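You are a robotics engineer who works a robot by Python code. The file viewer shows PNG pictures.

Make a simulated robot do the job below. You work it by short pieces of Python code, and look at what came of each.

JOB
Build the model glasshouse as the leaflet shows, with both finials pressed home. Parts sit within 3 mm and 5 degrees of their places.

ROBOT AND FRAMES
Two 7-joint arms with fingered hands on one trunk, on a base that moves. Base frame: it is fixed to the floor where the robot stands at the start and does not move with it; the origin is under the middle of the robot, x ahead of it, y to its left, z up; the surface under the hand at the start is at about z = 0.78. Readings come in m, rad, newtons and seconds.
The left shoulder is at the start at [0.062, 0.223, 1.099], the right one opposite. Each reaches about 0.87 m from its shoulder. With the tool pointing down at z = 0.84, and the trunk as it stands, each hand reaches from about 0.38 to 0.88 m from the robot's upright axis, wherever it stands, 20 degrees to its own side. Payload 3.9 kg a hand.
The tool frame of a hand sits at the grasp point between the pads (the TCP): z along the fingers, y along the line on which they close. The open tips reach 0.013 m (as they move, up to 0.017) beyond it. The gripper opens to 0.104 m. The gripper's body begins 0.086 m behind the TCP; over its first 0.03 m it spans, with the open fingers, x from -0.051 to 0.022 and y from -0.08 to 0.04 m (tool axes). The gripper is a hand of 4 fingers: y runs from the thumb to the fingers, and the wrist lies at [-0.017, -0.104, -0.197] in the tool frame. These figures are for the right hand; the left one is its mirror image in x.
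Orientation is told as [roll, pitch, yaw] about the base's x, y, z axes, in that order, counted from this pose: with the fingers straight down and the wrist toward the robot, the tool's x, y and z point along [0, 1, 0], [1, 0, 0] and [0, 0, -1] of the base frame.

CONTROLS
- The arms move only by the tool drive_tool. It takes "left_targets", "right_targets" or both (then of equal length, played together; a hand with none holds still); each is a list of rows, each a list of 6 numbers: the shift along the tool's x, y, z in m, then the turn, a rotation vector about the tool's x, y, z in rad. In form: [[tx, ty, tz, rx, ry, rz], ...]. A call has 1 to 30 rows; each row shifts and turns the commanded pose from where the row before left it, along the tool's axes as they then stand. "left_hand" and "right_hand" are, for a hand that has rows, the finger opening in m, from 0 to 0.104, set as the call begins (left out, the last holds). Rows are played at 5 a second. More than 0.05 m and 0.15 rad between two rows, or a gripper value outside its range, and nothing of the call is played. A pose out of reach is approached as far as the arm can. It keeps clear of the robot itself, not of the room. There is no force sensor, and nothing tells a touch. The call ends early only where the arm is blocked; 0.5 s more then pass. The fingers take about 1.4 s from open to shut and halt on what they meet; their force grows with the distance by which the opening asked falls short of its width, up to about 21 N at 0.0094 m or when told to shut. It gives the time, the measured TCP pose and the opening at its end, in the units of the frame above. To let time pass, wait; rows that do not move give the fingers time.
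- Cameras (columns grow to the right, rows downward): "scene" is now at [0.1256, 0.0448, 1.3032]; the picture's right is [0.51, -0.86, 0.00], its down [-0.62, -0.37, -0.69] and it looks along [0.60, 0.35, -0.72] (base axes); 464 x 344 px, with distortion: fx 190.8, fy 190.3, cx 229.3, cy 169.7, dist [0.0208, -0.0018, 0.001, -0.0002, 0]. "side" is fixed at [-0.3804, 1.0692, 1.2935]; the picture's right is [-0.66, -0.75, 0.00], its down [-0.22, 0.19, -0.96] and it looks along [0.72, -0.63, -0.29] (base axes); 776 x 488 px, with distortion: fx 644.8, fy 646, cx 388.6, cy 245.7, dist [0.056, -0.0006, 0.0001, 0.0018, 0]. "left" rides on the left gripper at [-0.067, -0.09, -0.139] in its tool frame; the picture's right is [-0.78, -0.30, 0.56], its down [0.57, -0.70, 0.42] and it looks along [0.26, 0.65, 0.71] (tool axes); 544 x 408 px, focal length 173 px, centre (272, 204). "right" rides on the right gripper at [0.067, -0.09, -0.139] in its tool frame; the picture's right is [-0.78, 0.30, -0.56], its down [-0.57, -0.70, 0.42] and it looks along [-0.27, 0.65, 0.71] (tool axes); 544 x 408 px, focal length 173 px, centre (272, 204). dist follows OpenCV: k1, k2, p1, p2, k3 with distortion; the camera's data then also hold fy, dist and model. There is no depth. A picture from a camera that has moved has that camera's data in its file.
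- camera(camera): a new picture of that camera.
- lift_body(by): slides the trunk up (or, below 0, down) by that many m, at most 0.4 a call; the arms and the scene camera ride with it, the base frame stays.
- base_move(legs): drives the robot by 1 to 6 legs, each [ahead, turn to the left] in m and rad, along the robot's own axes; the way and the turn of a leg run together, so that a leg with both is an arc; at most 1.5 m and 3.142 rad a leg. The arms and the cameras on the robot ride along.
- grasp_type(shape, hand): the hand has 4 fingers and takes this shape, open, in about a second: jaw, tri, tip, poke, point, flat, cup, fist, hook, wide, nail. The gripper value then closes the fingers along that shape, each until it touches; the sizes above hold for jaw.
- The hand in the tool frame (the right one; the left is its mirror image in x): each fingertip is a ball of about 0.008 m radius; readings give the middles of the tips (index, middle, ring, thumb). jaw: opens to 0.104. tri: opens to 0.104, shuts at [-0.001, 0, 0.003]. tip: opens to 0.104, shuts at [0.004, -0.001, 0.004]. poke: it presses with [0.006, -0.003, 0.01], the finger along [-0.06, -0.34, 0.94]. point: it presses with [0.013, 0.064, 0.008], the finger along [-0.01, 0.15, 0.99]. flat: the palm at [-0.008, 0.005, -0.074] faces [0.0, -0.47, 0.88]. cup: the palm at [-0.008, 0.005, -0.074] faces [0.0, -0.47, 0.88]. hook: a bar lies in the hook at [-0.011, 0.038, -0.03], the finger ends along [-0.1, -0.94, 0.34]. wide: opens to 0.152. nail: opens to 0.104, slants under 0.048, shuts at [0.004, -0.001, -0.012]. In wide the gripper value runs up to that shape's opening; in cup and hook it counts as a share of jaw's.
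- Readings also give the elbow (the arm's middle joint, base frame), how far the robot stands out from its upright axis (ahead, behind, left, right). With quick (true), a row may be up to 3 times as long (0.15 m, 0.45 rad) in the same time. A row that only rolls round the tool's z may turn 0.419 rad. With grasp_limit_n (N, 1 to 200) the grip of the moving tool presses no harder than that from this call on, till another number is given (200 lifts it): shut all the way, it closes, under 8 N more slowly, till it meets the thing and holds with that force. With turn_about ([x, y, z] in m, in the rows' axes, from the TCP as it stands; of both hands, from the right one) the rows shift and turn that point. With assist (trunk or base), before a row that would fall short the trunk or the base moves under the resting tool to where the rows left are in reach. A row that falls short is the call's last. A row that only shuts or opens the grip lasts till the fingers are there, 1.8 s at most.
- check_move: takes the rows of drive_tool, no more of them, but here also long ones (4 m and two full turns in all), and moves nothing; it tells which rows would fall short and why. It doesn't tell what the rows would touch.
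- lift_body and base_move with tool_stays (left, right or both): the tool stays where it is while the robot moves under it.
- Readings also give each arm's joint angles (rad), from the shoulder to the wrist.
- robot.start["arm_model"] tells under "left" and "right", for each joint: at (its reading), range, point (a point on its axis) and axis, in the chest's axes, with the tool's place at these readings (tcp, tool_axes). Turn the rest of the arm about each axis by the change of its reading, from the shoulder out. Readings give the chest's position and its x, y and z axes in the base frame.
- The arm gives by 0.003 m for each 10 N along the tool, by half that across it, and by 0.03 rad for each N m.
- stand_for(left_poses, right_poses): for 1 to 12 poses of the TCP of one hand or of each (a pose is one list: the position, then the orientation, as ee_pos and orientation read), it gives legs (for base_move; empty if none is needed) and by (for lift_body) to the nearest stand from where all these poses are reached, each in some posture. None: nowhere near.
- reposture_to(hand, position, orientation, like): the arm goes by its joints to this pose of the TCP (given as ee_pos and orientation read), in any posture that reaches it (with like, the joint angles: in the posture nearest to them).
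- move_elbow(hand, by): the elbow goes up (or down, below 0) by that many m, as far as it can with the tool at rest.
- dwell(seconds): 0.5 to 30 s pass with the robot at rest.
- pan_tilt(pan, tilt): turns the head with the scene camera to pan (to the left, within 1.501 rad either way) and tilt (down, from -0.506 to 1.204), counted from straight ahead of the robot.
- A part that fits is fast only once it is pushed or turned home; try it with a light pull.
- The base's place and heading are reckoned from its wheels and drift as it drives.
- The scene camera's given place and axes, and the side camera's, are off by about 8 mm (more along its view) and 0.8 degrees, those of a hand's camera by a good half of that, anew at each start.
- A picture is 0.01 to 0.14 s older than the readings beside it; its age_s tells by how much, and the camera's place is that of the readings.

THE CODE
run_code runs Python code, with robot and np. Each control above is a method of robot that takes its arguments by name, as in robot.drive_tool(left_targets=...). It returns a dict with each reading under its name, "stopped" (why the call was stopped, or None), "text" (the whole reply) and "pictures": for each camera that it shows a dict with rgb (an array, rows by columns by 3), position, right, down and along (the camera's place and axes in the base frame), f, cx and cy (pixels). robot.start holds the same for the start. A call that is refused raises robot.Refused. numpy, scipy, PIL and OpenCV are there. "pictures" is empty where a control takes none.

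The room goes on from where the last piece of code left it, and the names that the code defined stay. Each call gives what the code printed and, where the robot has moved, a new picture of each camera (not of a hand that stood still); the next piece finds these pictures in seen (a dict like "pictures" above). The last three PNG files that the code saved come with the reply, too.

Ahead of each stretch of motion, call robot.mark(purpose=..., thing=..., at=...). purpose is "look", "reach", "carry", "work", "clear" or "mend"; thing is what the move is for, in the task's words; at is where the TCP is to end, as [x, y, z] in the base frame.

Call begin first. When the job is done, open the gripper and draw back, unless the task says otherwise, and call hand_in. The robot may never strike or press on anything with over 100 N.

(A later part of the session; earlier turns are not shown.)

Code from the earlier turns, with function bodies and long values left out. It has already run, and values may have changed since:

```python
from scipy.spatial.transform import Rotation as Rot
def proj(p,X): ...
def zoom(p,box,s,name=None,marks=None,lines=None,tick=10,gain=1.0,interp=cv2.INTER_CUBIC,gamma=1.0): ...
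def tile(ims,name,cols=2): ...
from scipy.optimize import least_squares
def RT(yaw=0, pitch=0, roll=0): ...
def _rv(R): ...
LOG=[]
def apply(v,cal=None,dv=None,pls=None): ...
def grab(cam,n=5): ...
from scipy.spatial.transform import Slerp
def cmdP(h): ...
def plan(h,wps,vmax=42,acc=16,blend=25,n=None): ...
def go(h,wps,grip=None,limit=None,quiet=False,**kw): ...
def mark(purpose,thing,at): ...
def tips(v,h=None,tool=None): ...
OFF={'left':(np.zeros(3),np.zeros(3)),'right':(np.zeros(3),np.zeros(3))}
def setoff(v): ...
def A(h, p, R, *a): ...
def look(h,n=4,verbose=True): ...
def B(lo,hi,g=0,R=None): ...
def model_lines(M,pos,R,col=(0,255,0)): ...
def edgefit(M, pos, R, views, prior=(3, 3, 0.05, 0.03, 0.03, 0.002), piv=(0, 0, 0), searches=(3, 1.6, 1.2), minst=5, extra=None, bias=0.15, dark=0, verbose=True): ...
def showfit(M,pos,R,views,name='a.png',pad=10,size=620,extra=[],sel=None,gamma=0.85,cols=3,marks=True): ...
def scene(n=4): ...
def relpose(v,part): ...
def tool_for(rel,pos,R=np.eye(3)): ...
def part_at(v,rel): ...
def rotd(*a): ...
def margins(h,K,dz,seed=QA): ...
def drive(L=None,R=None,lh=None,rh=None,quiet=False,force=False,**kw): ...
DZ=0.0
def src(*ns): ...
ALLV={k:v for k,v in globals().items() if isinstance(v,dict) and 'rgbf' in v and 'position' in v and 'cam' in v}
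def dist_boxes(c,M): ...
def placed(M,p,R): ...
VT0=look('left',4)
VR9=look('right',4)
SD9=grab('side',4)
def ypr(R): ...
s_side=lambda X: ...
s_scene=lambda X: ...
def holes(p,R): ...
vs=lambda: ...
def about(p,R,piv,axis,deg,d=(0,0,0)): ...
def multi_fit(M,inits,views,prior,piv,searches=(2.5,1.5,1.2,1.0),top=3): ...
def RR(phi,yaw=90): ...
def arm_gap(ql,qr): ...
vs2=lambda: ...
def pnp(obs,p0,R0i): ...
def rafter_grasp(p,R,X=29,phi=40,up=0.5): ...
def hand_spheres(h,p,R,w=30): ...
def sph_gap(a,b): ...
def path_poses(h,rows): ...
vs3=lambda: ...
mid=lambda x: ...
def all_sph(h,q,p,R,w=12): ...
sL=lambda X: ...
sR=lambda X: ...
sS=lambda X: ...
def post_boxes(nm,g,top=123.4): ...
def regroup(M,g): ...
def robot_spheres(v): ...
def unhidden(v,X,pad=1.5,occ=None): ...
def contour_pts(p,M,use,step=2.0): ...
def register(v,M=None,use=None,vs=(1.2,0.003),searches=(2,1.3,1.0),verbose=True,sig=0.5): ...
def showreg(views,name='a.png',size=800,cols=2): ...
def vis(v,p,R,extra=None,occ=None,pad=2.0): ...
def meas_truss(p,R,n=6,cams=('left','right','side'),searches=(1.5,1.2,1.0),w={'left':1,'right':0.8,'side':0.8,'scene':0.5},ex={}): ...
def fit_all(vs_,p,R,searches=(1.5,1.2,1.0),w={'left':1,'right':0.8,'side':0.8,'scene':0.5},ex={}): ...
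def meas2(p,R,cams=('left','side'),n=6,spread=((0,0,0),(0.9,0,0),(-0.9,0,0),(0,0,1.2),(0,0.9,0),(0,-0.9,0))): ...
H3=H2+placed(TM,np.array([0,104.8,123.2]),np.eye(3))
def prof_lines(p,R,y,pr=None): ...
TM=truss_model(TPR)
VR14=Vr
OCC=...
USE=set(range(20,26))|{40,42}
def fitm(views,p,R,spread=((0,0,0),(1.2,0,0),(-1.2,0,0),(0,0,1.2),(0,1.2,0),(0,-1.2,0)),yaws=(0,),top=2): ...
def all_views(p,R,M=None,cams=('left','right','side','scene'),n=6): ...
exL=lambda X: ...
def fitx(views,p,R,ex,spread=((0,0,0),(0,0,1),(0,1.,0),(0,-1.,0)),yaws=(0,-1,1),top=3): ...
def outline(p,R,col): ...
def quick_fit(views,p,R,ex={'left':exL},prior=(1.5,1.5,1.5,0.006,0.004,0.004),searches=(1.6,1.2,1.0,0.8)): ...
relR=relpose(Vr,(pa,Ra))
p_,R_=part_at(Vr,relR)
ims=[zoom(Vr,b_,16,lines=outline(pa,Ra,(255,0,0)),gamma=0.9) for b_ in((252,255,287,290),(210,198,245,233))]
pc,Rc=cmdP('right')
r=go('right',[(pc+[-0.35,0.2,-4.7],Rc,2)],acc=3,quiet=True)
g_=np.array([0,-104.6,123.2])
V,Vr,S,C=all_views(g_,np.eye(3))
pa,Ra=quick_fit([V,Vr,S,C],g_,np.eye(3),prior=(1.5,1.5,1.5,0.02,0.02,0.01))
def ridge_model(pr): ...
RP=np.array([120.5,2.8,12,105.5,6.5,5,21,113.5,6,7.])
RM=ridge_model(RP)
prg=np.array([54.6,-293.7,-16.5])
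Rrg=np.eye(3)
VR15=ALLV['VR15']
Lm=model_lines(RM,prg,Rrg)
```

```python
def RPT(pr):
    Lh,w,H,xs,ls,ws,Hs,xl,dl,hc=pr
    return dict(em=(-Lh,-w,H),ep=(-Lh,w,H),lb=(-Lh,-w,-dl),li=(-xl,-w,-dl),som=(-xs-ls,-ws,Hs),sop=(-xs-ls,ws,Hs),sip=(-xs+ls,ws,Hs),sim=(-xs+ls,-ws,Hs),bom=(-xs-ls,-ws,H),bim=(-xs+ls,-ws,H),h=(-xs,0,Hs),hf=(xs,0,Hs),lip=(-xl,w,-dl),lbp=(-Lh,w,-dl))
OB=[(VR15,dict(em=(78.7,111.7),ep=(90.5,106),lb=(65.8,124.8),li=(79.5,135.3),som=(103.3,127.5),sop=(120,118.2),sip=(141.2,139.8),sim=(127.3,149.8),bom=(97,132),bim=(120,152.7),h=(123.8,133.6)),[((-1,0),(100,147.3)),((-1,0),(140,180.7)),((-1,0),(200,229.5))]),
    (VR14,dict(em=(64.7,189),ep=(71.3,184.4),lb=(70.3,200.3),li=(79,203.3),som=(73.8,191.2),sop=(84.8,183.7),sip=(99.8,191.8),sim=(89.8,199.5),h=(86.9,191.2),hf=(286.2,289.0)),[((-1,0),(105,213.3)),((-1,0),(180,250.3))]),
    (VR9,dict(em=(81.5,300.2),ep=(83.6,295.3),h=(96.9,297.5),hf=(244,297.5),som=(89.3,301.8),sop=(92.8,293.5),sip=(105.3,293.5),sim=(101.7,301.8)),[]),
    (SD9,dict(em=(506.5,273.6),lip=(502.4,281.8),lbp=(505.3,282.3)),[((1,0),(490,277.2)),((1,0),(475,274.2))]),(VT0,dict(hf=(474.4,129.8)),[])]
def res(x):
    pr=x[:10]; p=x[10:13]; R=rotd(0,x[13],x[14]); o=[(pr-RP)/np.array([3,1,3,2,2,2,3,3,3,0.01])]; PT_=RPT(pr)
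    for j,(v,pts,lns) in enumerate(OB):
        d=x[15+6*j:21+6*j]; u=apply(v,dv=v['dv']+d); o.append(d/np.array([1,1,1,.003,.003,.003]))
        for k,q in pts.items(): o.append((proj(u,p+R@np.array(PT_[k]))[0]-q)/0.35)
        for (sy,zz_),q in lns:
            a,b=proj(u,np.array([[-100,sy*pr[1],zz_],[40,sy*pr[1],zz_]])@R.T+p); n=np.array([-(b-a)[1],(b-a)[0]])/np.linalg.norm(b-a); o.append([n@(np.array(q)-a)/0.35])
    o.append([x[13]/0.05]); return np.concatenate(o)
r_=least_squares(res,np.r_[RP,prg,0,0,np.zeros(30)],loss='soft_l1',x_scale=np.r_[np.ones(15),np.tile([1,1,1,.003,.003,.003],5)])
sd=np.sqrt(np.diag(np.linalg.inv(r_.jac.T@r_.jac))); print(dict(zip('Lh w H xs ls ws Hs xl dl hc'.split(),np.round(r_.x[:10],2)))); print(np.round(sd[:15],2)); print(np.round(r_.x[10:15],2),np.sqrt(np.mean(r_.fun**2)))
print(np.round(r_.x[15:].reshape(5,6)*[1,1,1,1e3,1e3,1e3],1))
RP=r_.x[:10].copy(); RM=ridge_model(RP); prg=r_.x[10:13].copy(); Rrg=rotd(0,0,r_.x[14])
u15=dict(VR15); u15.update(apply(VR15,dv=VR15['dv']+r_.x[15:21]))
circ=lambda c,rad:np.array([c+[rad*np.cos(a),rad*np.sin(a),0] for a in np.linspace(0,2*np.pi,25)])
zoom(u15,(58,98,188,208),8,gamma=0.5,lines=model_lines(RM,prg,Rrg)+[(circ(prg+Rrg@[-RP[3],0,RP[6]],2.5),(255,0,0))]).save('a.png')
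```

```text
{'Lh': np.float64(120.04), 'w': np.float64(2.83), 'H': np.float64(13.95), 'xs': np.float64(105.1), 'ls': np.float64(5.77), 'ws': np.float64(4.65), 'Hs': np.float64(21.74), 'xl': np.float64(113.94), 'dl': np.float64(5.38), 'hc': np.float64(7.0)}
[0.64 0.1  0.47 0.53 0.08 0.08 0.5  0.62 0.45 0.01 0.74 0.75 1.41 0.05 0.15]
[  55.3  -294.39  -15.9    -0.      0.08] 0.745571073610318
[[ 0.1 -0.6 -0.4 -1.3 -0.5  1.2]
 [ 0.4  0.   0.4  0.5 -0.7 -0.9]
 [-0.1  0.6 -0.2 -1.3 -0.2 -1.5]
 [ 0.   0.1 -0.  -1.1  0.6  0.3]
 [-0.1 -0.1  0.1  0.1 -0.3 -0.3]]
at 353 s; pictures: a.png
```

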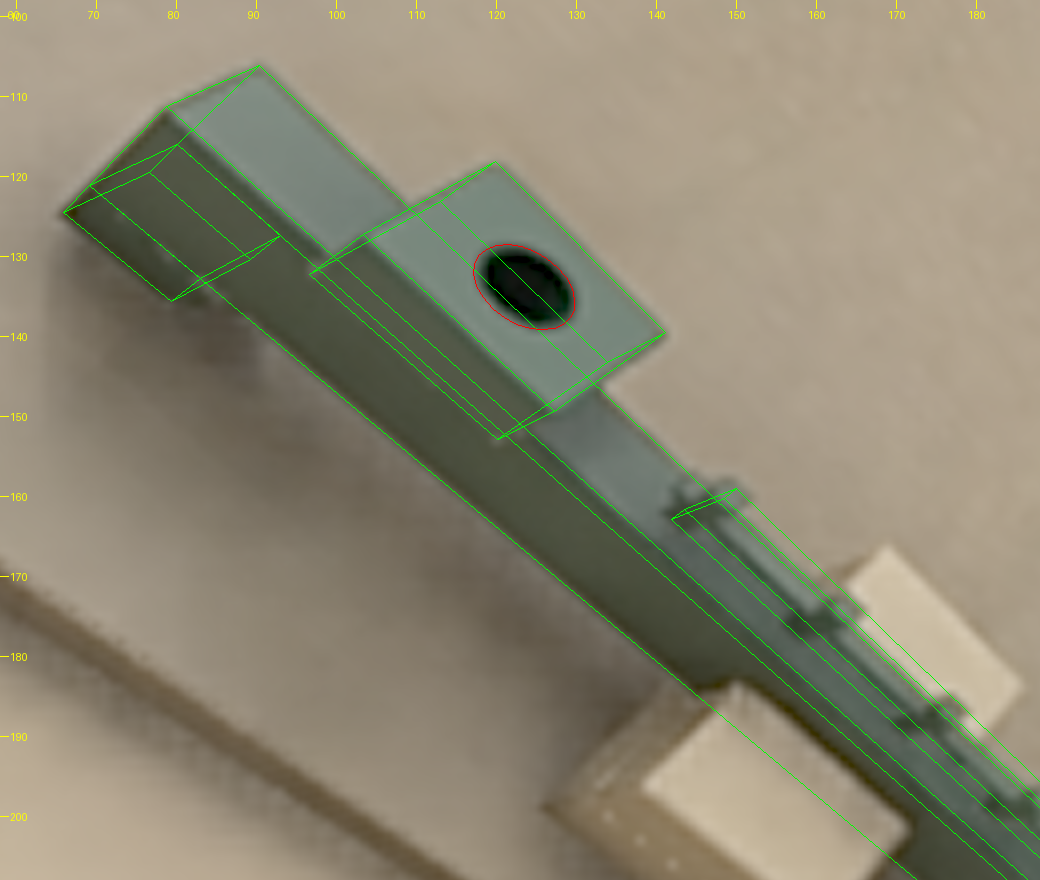

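```python
pc,Rc=cmdP('right'); mark('clear','truss',pc-22*Rc[:,2])
OCC=OCC+regroup(placed(TM,np.array([0,-104.6,123.2]),np.eye(3)),43); H4=H3+placed(TM,np.array([0,-104.6,123.2]),np.eye(3)); USE=USE|{43}
rows=[[0.]*6]*2+plan('right',[(pc-22*Rc[:,2],Rc)],vmax=11,acc=7)
r=drive(R=rows,rh=25,quiet=True)
OFF['right']=(np.array([1.0,-0.3,-0.3]),np.zeros(3))
def ridge_grasp(p,R,x=30,h=7.2): Rt=R@RT(90); return p+R@[x,0,h]-3.4*Rt[:,2],Rt
G=ridge_grasp(prg,Rrg); mark('reach','ridge',G[0])
pc,Rc=cmdP('right')
W=[(pc-10*Rc[:,2]+[5,-12,14],RR(26),24),(np.array([45,-215,170]),RR(12),38),A('right',G[0]+[0,0,95],G[1],36),A('right',G[0]+[0,0,22],G[1],22)]
rows=plan('right',W,blend=[10,45,35])
print(len(rows),min(min(dist_boxes(c,H4)-r_ for c,r_ in hand_spheres('right',*b,25)) for b in path_poses('right',rows)))
r=drive(R=rows,quiet=True)
Vr=look('right',6); ALLV['VR17']=Vr
selRg=lambda X:(X[:,2]<RP[2]+0.1)|(np.abs(X[:,0])>95)
nosup=lambda X:selRg(X)&(np.abs(np.abs(X[:,0])-71)>16)
RMb=RM[:-1]
p4,R4=edgefit(RM,prg,Rrg,[(Vr,vis(Vr,prg,Rrg,nosup))],prior=(2,2,0.8,0.01,0.003,0.008),searches=(3,2,1.2,1.0))
showfit(RM,p4,R4,[Vr],'a.png',size=1100,pad=10,gamma=0.6)
V=look('left',6); S=grab('side',6); C=scene(6)
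for v_ in (V,S): register(v_,vs={'left':(1.2,0.003),'side':(0.5,0.001)}[v_['cam']])
ALLV.update(VO3=V,SD17=S,SC17=C)
L=[l for p_ in ([0,-104.6,123.2],[0,0,123.2],[0,104.8,123.2]) for l in prof_lines(np.array(p_),np.eye(3),7)[::4]+[(l,(255,0,0)) for l in prof_lines(np.array(p_),np.eye(3),-7)[::4]]]
tile([zoom(V,b_,22,lines=L,gamma=1.0,tick=5) for b_ in ((376,-2,404,26),(375,36,403,64),(373,102,401,130))],'b.png',3)
```

```text
14 17.14301125744798
right n 0 rms 0.00 dv [0. 0. 0. 0. 0. 0.]
right tool [  84.32 -293.53   15.07] off [ 0.02  0.52 -1.93] [-1.6  4.   3. ]
fit [  54.83 -294.57  -15.95] rot deg [-0.22  0.04  0.06] sd [0.17 0.16 0.22] [0.43 0.15 0.08] [('right', 107, 0.04, 0.01)]
left n 39 rms 0.18 dv [-0.4  0.8 -0.9  0.  -0.7 -1.1]
left tool [100.29 236.64 175.73] off [ 0.29  0.64 -2.27] [-1.3  0.7  1.7]
reg left 750 med 0.43 bias -0.13 dv [-0.6  0.5 -1.2 -0.7 -0.7 -0.3]
reg side 397 med 0.22 bias -0.02 dv [ 0.1  0.1 -0.  -0.1 -0.1  0.8]
at 359 s; pictures: scene, right, side, a.png, b.png
```

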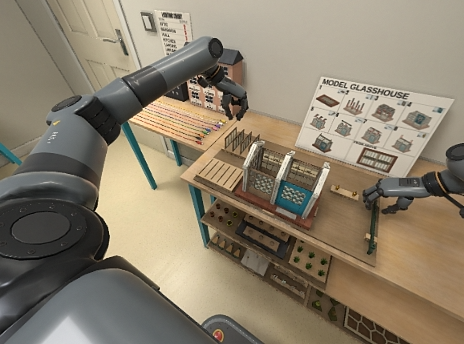

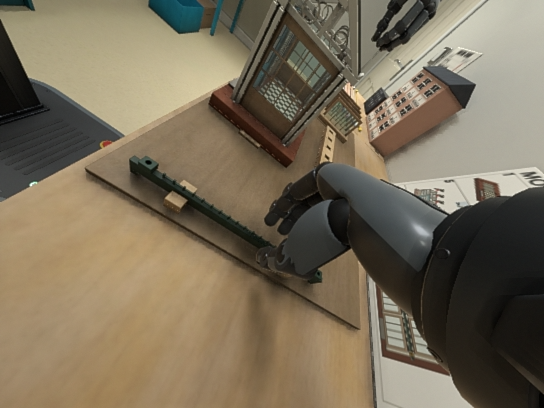

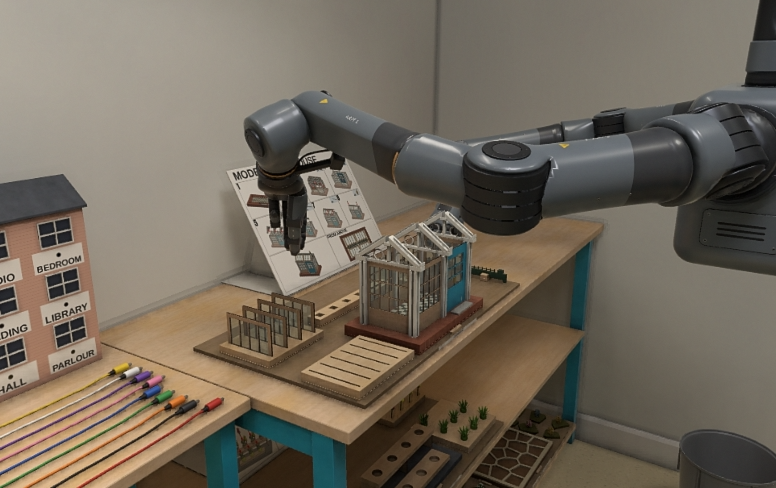

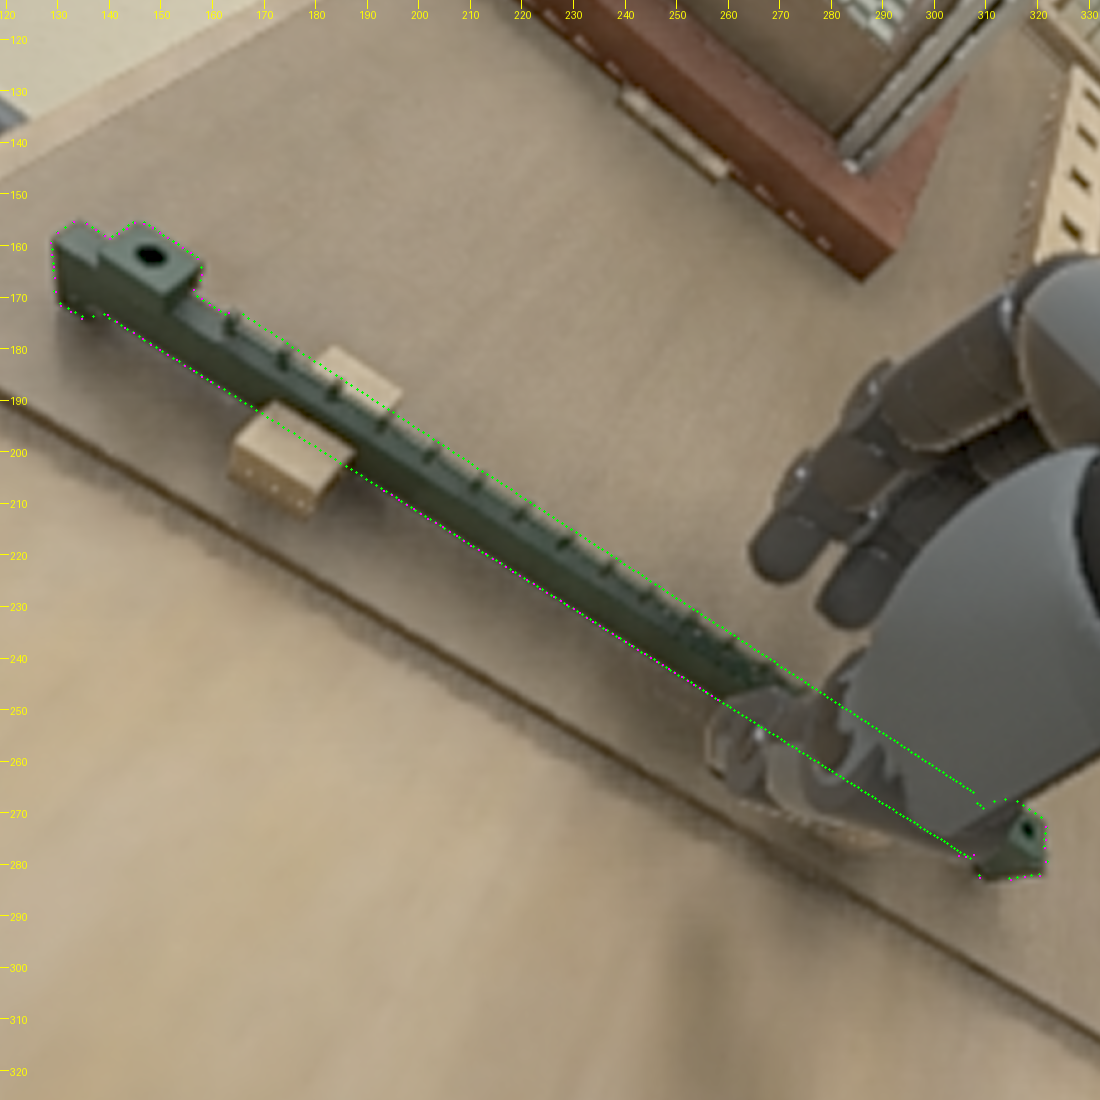

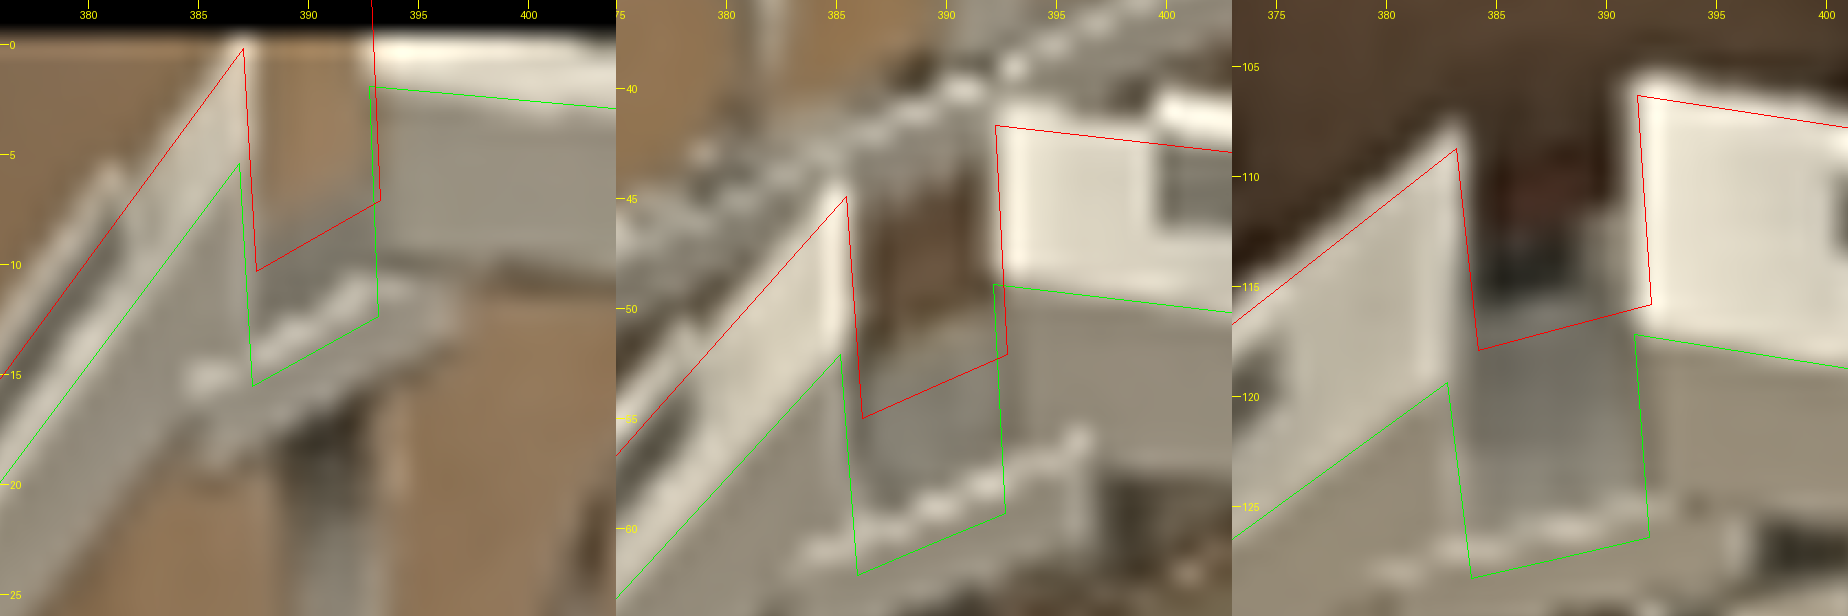

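```python
prg,Rrg=p4,rotd(0,0,0.06)
G=ridge_grasp(prg,Rrg); OFF['right']=(np.array([0.4,0.2,-1.2]),np.array([-0.001,0.002,0.002]))
r=go('right',[A('right',*G)],vmax=9,acc=6,grip=20,quiet=True)
Vr=look('right',5)
p4,R4=edgefit(RM,prg,Rrg,[(Vr,vis(Vr,prg,Rrg,nosup))],prior=(2,2,1.5,0.005,0.003,0.008),searches=(3,2,1.2,1.0))
tt=(tips(Vr)-p4)@R4; print(np.round(tt,1))
dz=7.0-tt[[0,1,3],2].mean(); dv=-0.5*(tt[[0,1],1].mean()+tt[3,1]); print(dz,dv)
pc,Rc=cmdP('right')
rows=plan('right',[(pc+[0,0.6*dv,0.6*dz],Rc)],n=2)+[[0.]*6]*2
r=drive(R=rows,rh=0,grasp_limit_n=16,quiet=True); print('grip',r['right_grip_width'],r['right_fingertips'])
Vr=look('right',6)
p4,R4=edgefit(RM,p4,R4,[(Vr,vis(Vr,prg,Rrg,nosup))],prior=(2,2,1.5,0.03,0.005,0.02),searches=(3,2,1.2,1.0))
tt=(tips(Vr)-p4)@R4; print(np.round(tt,1))
showfit(RM,p4,R4,[Vr],'a.png',size=1000,pad=10,gamma=0.6)
```

```text
right n 44 rms 0.11 dv [-0.  -1.3  0.4  0.2  1.2 -1.2]
right tool [  85.13 -294.09   -4.49] off [ 0.7   0.65 -0.34] [-0.   5.1  3.8]
fit [  55.23 -293.7   -14.21] rot deg [-0.09  0.13  0.05] sd [0.17 0.13 0.17] [0.25 0.13 0.08] [('right', 123, 0.05, -0.03)]
[[ 21.5  18.5   5.3]
 [ 41.1  18.1   5.9]
 [ 59.2  -7.1  63.5]
 [ 29.9 -19.5   6.6]]
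1.0352344494543457 0.6299800548222567
grip 0.0017 [[0.0075, 0.0083, 0.004], [-0.0119, 0.0082, 0.0043], [-0.03, -0.0069, -0.0607], [0.0003, -0.0096, 0.0022]]
right n 0 rms 0.00 dv [0. 0. 0. 0. 0. 0.]
right tool [  84.25 -294.83   -4.37] off [-0.18 -0.46 -0.84] [-2.2  6.   3.2]
fit [  55.01 -295.16  -14.09] rot deg [-2.61  0.17  0.23] sd [0.2  0.15 0.16] [0.57 0.16 0.1 ] [('right', 124, 0.03, -0.01)]
[[21.7  8.2  6.2]
 [41.1  8.1  5.9]
 [59.3 -9.9 70.1]
 [28.9 -9.7  7.2]]
at 362 s; pictures: scene, right, side, a.png
```

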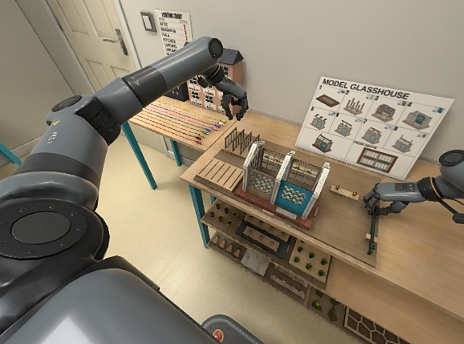

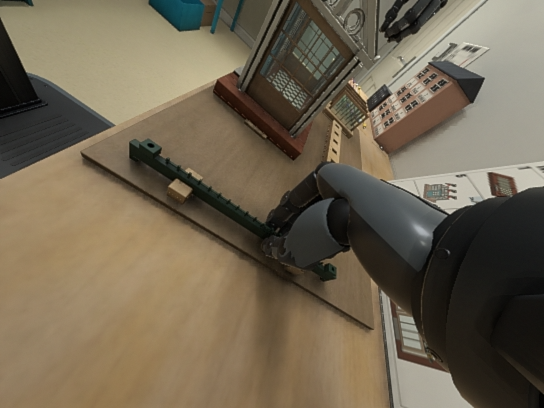

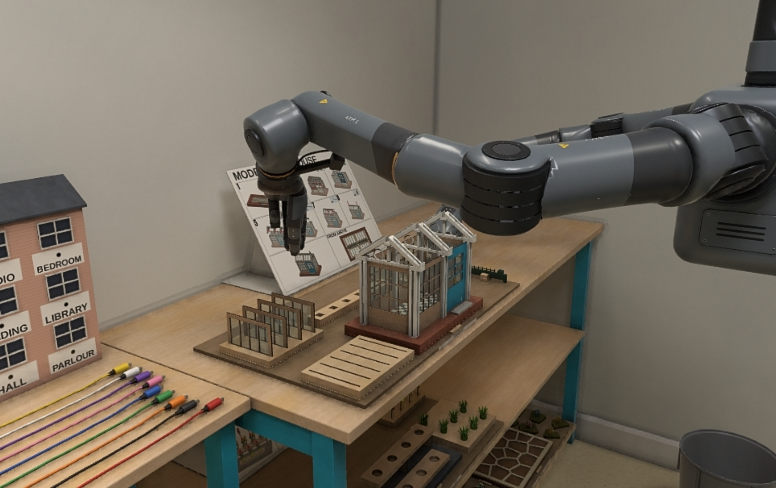

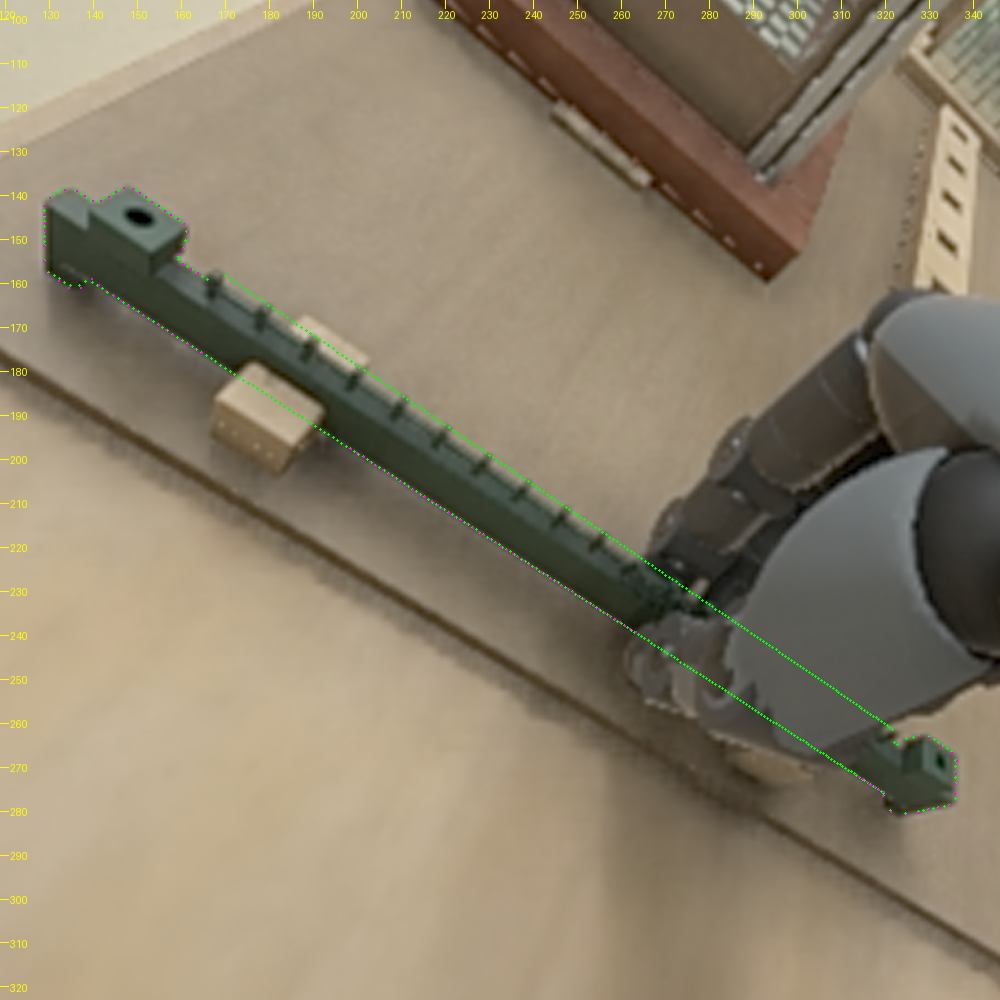

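```python
relG=relpose(Vr,(p4,R4)); ALLV['VR18']=Vr
ZE=123.2+51.5
def ridge_pose(th,b=0,e=0,a0=0,v=0):
    # th>0: top leans to +u. (b,e): bottom centre in the beam's own section axes, from the slot mouth's centre
    t=np.radians(th); eb=np.array([np.cos(t),0,-np.sin(t)]); ee=np.array([np.sin(t),0,np.cos(t)])
    return np.array([a0,v,ZE])+b*eb+e*ee,rotd(0,th,0)@rotd(0,0,-90)
for th in (-18,0,18):
    T=tool_for(relG,*ridge_pose(th,0,12)); m,Q=margins('right',{0:T},DZ); print(th,np.round(T[0],1),np.round(T[1][:,2],2),m,np.round(Q,2),round(arm_gap(LOG[-1]['left_joint angles'],Q[0])[0]))
TH=-18
pc,Rc=cmdP('right'); OFF['right']=(np.array([0.6,0.3,0.3]),np.array([0.0,0.,0.]))
Tb=tool_for(relG,*ridge_pose(TH,2.6,11)); sl=Slerp([0,1],Rot.from_matrix([Rc,Tb[1]]))
W=[(pc+[0,0,14],Rc,7),(pc+[-5,5,150],Rc,36),(np.array([55,-215,232]),sl(0.3).as_matrix(),38),A('right',Tb[0]+[0,0,22],Tb[1],36),A('right',*Tb,10)]
rows=plan('right',W,blend=[0,50,45,14])
RC=np.array([[x,0,z] for x in np.linspace(-120,120,13) for z in ((-5.4,) if abs(x)>119 else (0,))])
print(len(rows),[round(min(dist_boxes(b[0]+b[1]@relG[0]+b[1]@relG[1]@c,H4) for c in RC)) for b in path_poses('right',rows)])
LSn=hand_spheres('left',*cmdP('left'),12); print(min(np.linalg.norm(b[0]+b[1]@relG[0]+b[1]@relG[1]@c-s)-r_ for b in path_poses('right',rows) for c in RC for s,r_ in LSn))
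print(robot.check_move(right_targets=rows)['text'])
```

```text
-18 [ -7.  -29.2 195.4] [ 0.35  0.   -0.94] [0.4595] [[ 1.67  0.67 -1.63  2.05  0.6  -1.47  1.94]] 213
0 [ -0.2 -29.2 196.5] [ 0.04  0.   -1.  ] [0.6004] [[ 1.79  0.68 -1.6   1.91  1.07 -1.3   1.74]] 193
18 [  6.5 -29.2 195.5] [-0.27  0.   -0.96] [0.7342] [[ 1.83  0.61 -1.57  1.64  1.51 -1.27  1.44]] 182
24 [183, 183, 182, 181, 180, 178, 168, 139, 109, 84, 67, 54, 44, 38, 38, 39, 37, 34, 33, 27, 27, 23, 15, 10]
130.97711094662057
every row is in reach
right fingertips at the last pose, as now bent (base frame): [[0.476, 0.235, 1.006], [0.481, 0.218, 1.006], [0.451, 0.19, 1.061], [0.462, 0.224, 1.002]]
at 362 s; pictures: scene, side
```

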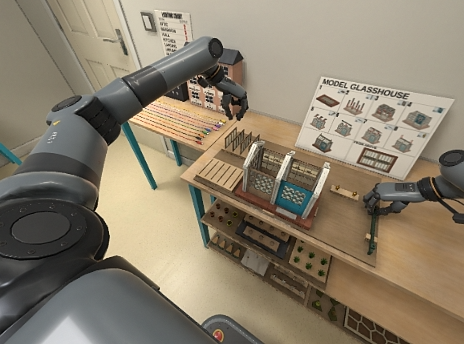

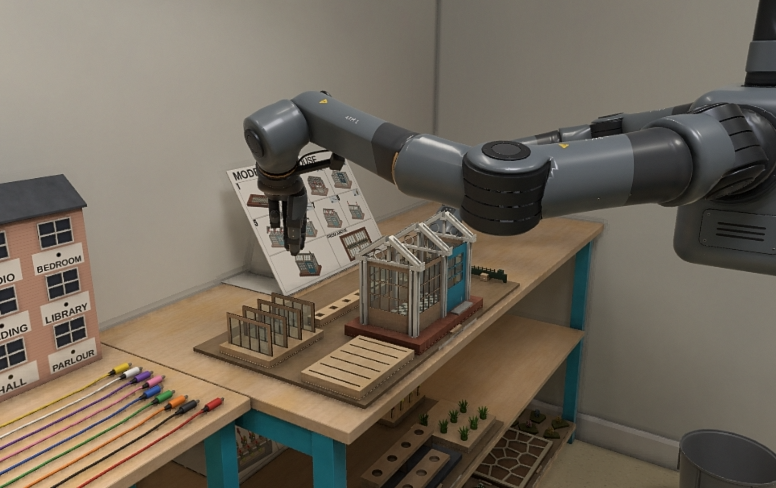

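```python
mark('carry','ridge',tool_for(relG,*ridge_pose(0,0,-9.8))[0])
r=drive(R=rows,quiet=True); print(r['right_fingertips'])
pg,Rg=ridge_pose(TH,2.6,11)
V,Vr,S,C=all_views(pg,Rg,RM); setoff(Vr)
p_,R_=part_at(Vr,relG); print(np.round(p_,1),np.round(np.degrees(_rv(R_@Rg.T)),2))
showfit(RM,p_,R_,[V,Vr,S,C],'a.png',size=800,cols=2,marks=False,gamma=0.7)
```

```text
[[0.0064, 0.0078, 0.0039], [-0.011, 0.008, 0.0025], [-0.0303, -0.0036, -0.0642], [0.0003, -0.0096, 0.0022]]
left tool [100.17 236.66 174.99] off [ 0.17  0.66 -3.01] [-2.8  0.6  0.8]
right tool [ -3.82 -29.79 195.55] off [ 0.96 -0.28  0.62] [-3.4 -1.3 -1.8]
right tool [ -3.72 -29.53 195.45] off [ 1.06 -0.02  0.52] [-4.3 -0.9 -1.9]
[ -0.4  -0.4 186.1] [-0.24 -0.05 -0.11]
at 368 s; pictures: scene, right, side, a.png
```

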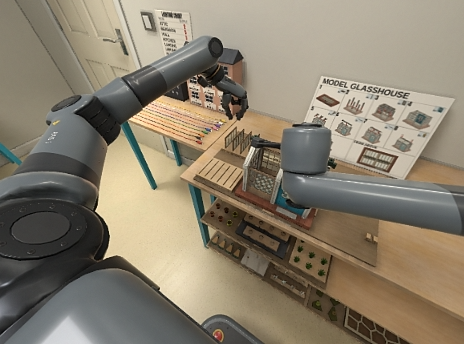

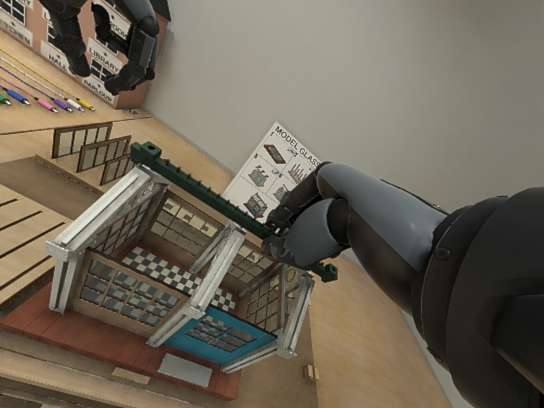

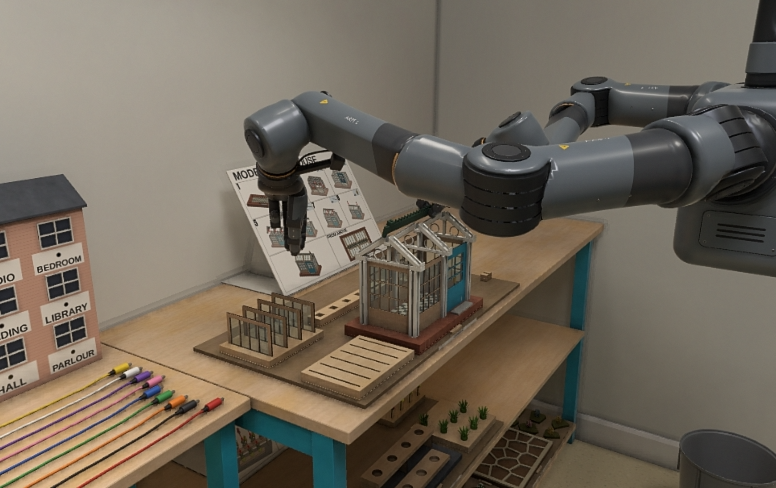

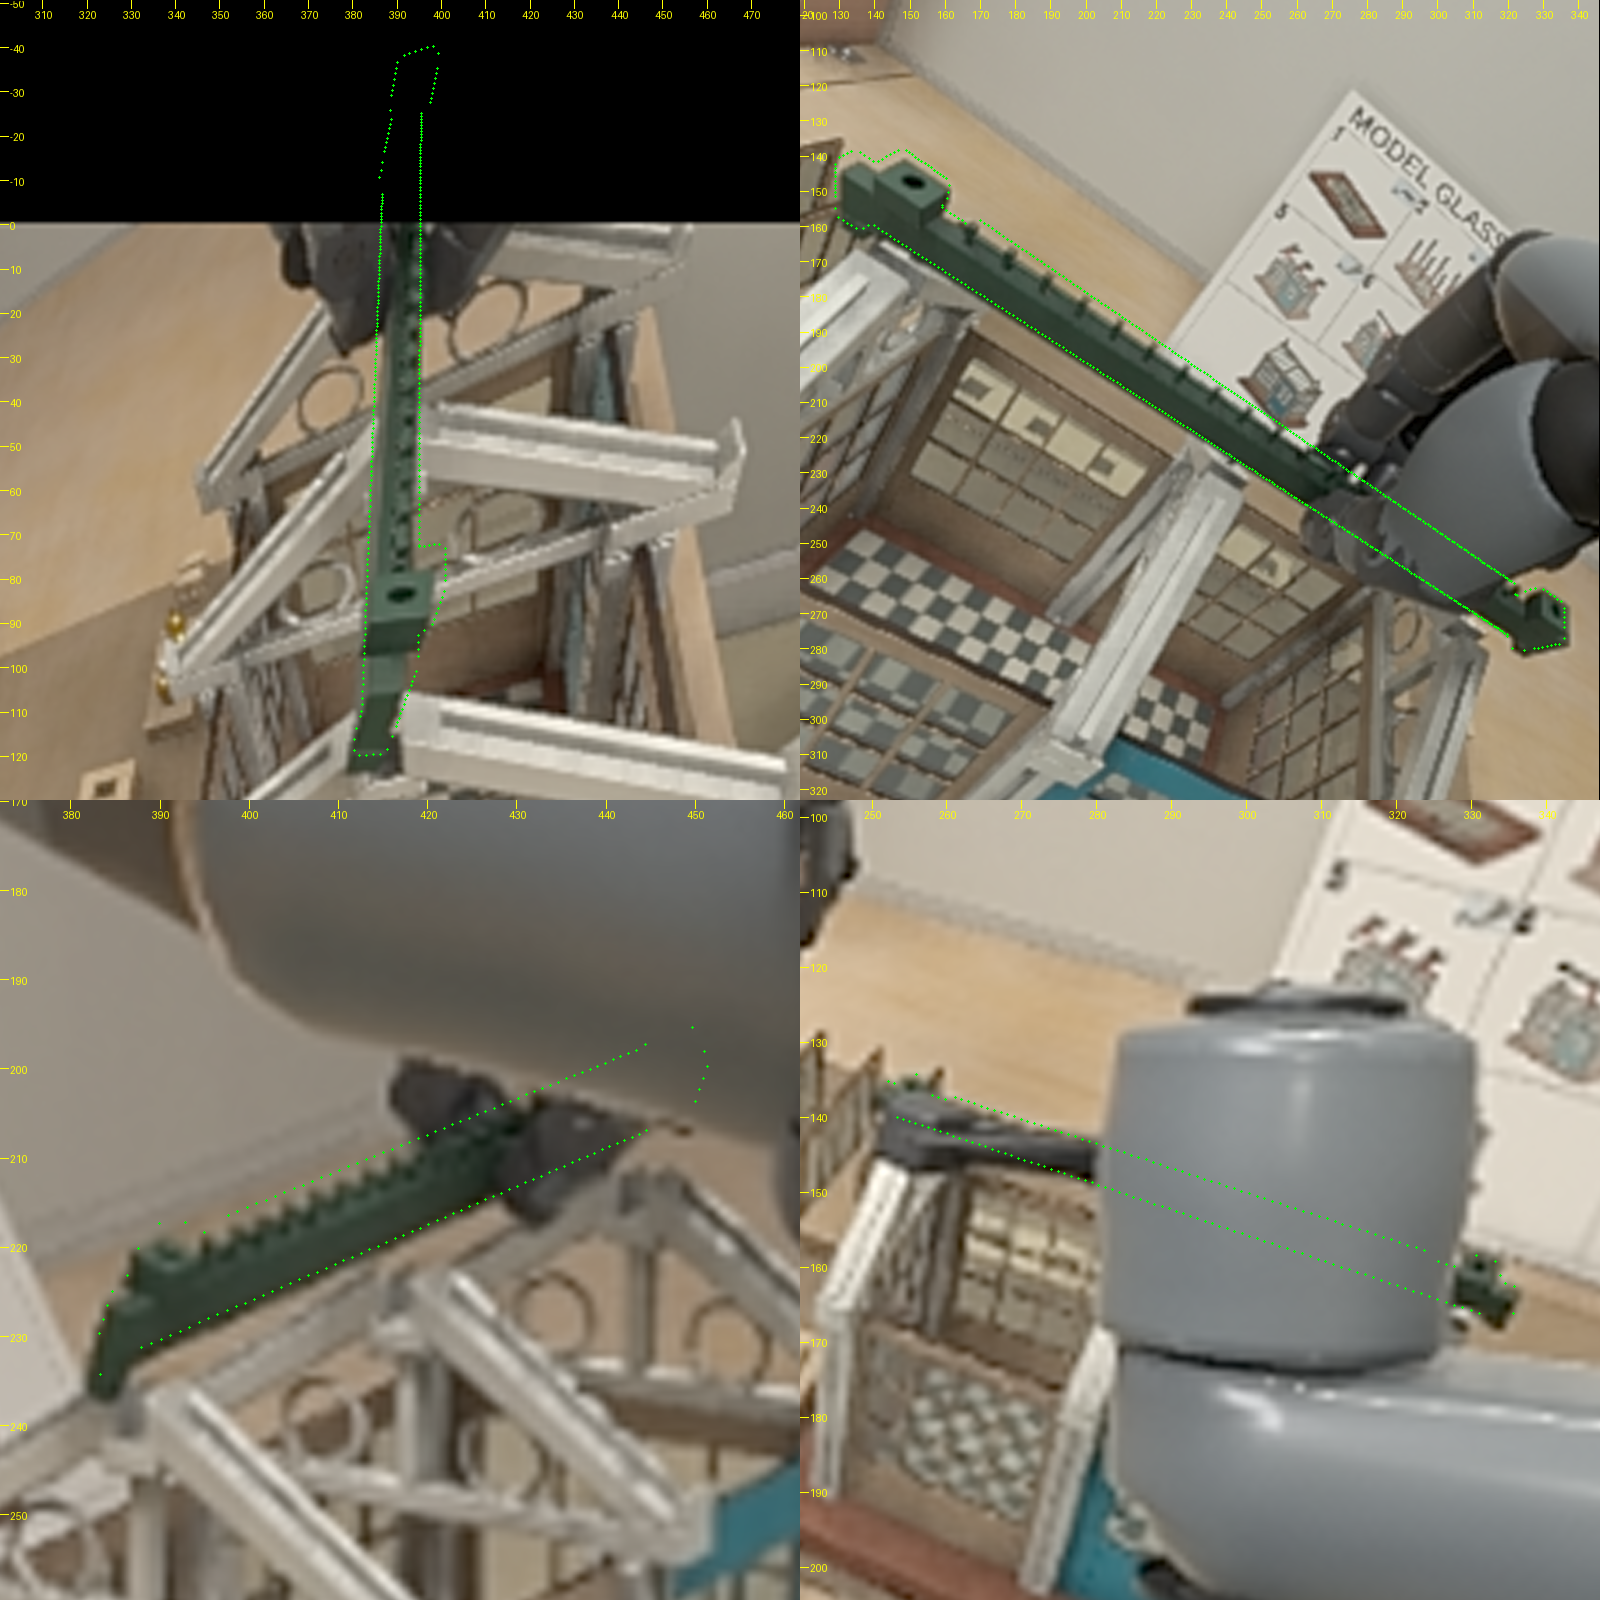

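```python
def ridge_report(p,R):
    ex_=R[:,0]; up=R[:,2]; th=np.degrees(np.arctan2(up[0],up[2])); t=np.radians(th); eb=np.array([np.cos(t),0,-np.sin(t)]); ee=np.array([np.sin(t),0,np.cos(t)]); o=[]
    for v_ in (104.8,0,-104.6):
        q=p+ex_*(v_-p[1])/ex_[1]-[0,v_,ZE]; o.append((round(q@eb,2),round(q@ee,2)))
    print('  ridge centre',np.round(p,2),'roll %.1f'%th,'(b,e) at L,M,R',[tuple(map(float,a)) for a in o])
def fit_ridge(views,p,R,inits=None,searches=(3,2,1.2,1.0),prior=(3,3,3,0.02,0.08,0.02),top=2):
    vw=[(v,vis(v,p,R,selRg),{'left':1,'right':1,'side':0.8,'scene':0.5}[v['cam']]) for v in views]
    out=multi_fit(RM,inits or [(p,R)],vw,prior,(30,0,7),searches=searches,top=top)
    for sc,p1,R1 in out: print(round(sc,1),end=''); ridge_report(p1,R1)
    return edgefit(RM,*out[0][1:],vw,prior=prior,piv=(30,0,7),searches=(1.0,))
piv=p_+R_@[30,0,7]
inits=[about(p_,R_,piv,[1,0,0],a,(0,0,d)) for a in (-0.5,-1.3) for d in (0,-1.2)]
inits=[about(*i,piv,[0,1,0],3) for i in inits]
pa,Ra=fit_ridge([V,Vr,S,C],p_,R_,inits)
fit_ridge([Vr],pa,Ra,searches=(1.2,1.0),top=1); fit_ridge([V,S,C],pa,Ra,searches=(1.2,1.0),top=1); pa,Ra=fit_ridge([V,Vr,S,C],pa,Ra,searches=(1.2,1.0),top=1)
showfit(RM,pa,Ra,[V,Vr,S,C],'a.png',size=800,cols=2,gamma=0.7); showreg([Vr],'b.png',1000,1)
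```

```text
215.0  ridge centre [ -0.98  -0.82 185.26] roll -16.3 (b,e) at L,M,R [(3.24, 7.31), (2.03, 10.39), (0.83, 13.46)]
214.9  ridge centre [ -0.98  -0.82 185.27] roll -16.3 (b,e) at L,M,R [(3.24, 7.31), (2.03, 10.39), (0.83, 13.46)]
fit [ -0.99  -0.82 185.27] rot deg [ 11.59 -14.07 -90.23] sd [0.06 0.07 0.06] [0.04 0.34 0.04] [('left', 115, 0.2, 0.1), ('right', 146, 0.06, -0.17), ('side', 33, 0.08, 0.2), ('scene', 9, 0.15, 0.02)]
130.7  ridge centre [ -0.5   -0.54 184.99] roll -16.5 (b,e) at L,M,R [(3.9, 6.56), (2.46, 9.99), (1.02, 13.41)]
fit [ -0.49  -0.53 184.99] rot deg [ 11.61 -14.37 -90.37] sd [0.12 0.25 0.08] [0.13 0.59 0.17] [('right', 146, 0.04, -0.07)]
112.4  ridge centre [ -0.97  -0.55 184.87] roll -17.4 (b,e) at L,M,R [(3.51, 6.49), (2.11, 9.98), (0.73, 13.47)]
fit [ -1.02  -0.36 184.81] rot deg [ 11.98 -14.76 -90.33] sd [0.07 0.26 0.33] [0.17 0.41 0.04] [('left', 122, 0.19, 0.04), ('side', 34, 0.07, -0.01), ('scene', 9, 0.2, 0.03)]
215.2  ridge centre [ -1.    -0.8  185.27] roll -16.3 (b,e) at L,M,R [(3.24, 7.3), (2.01, 10.4), (0.78, 13.5)]
fit [ -1.    -0.8  185.27] rot deg [ 11.55 -14.05 -90.24] sd [0.06 0.07 0.06] [0.04 0.35 0.04] [('left', 115, 0.19, 0.11), ('right', 148, 0.06, -0.18), ('side', 33, 0.08, 0.2), ('scene', 10, 0.24, 0.04)]
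at 368 s; pictures: a.png, b.png
```

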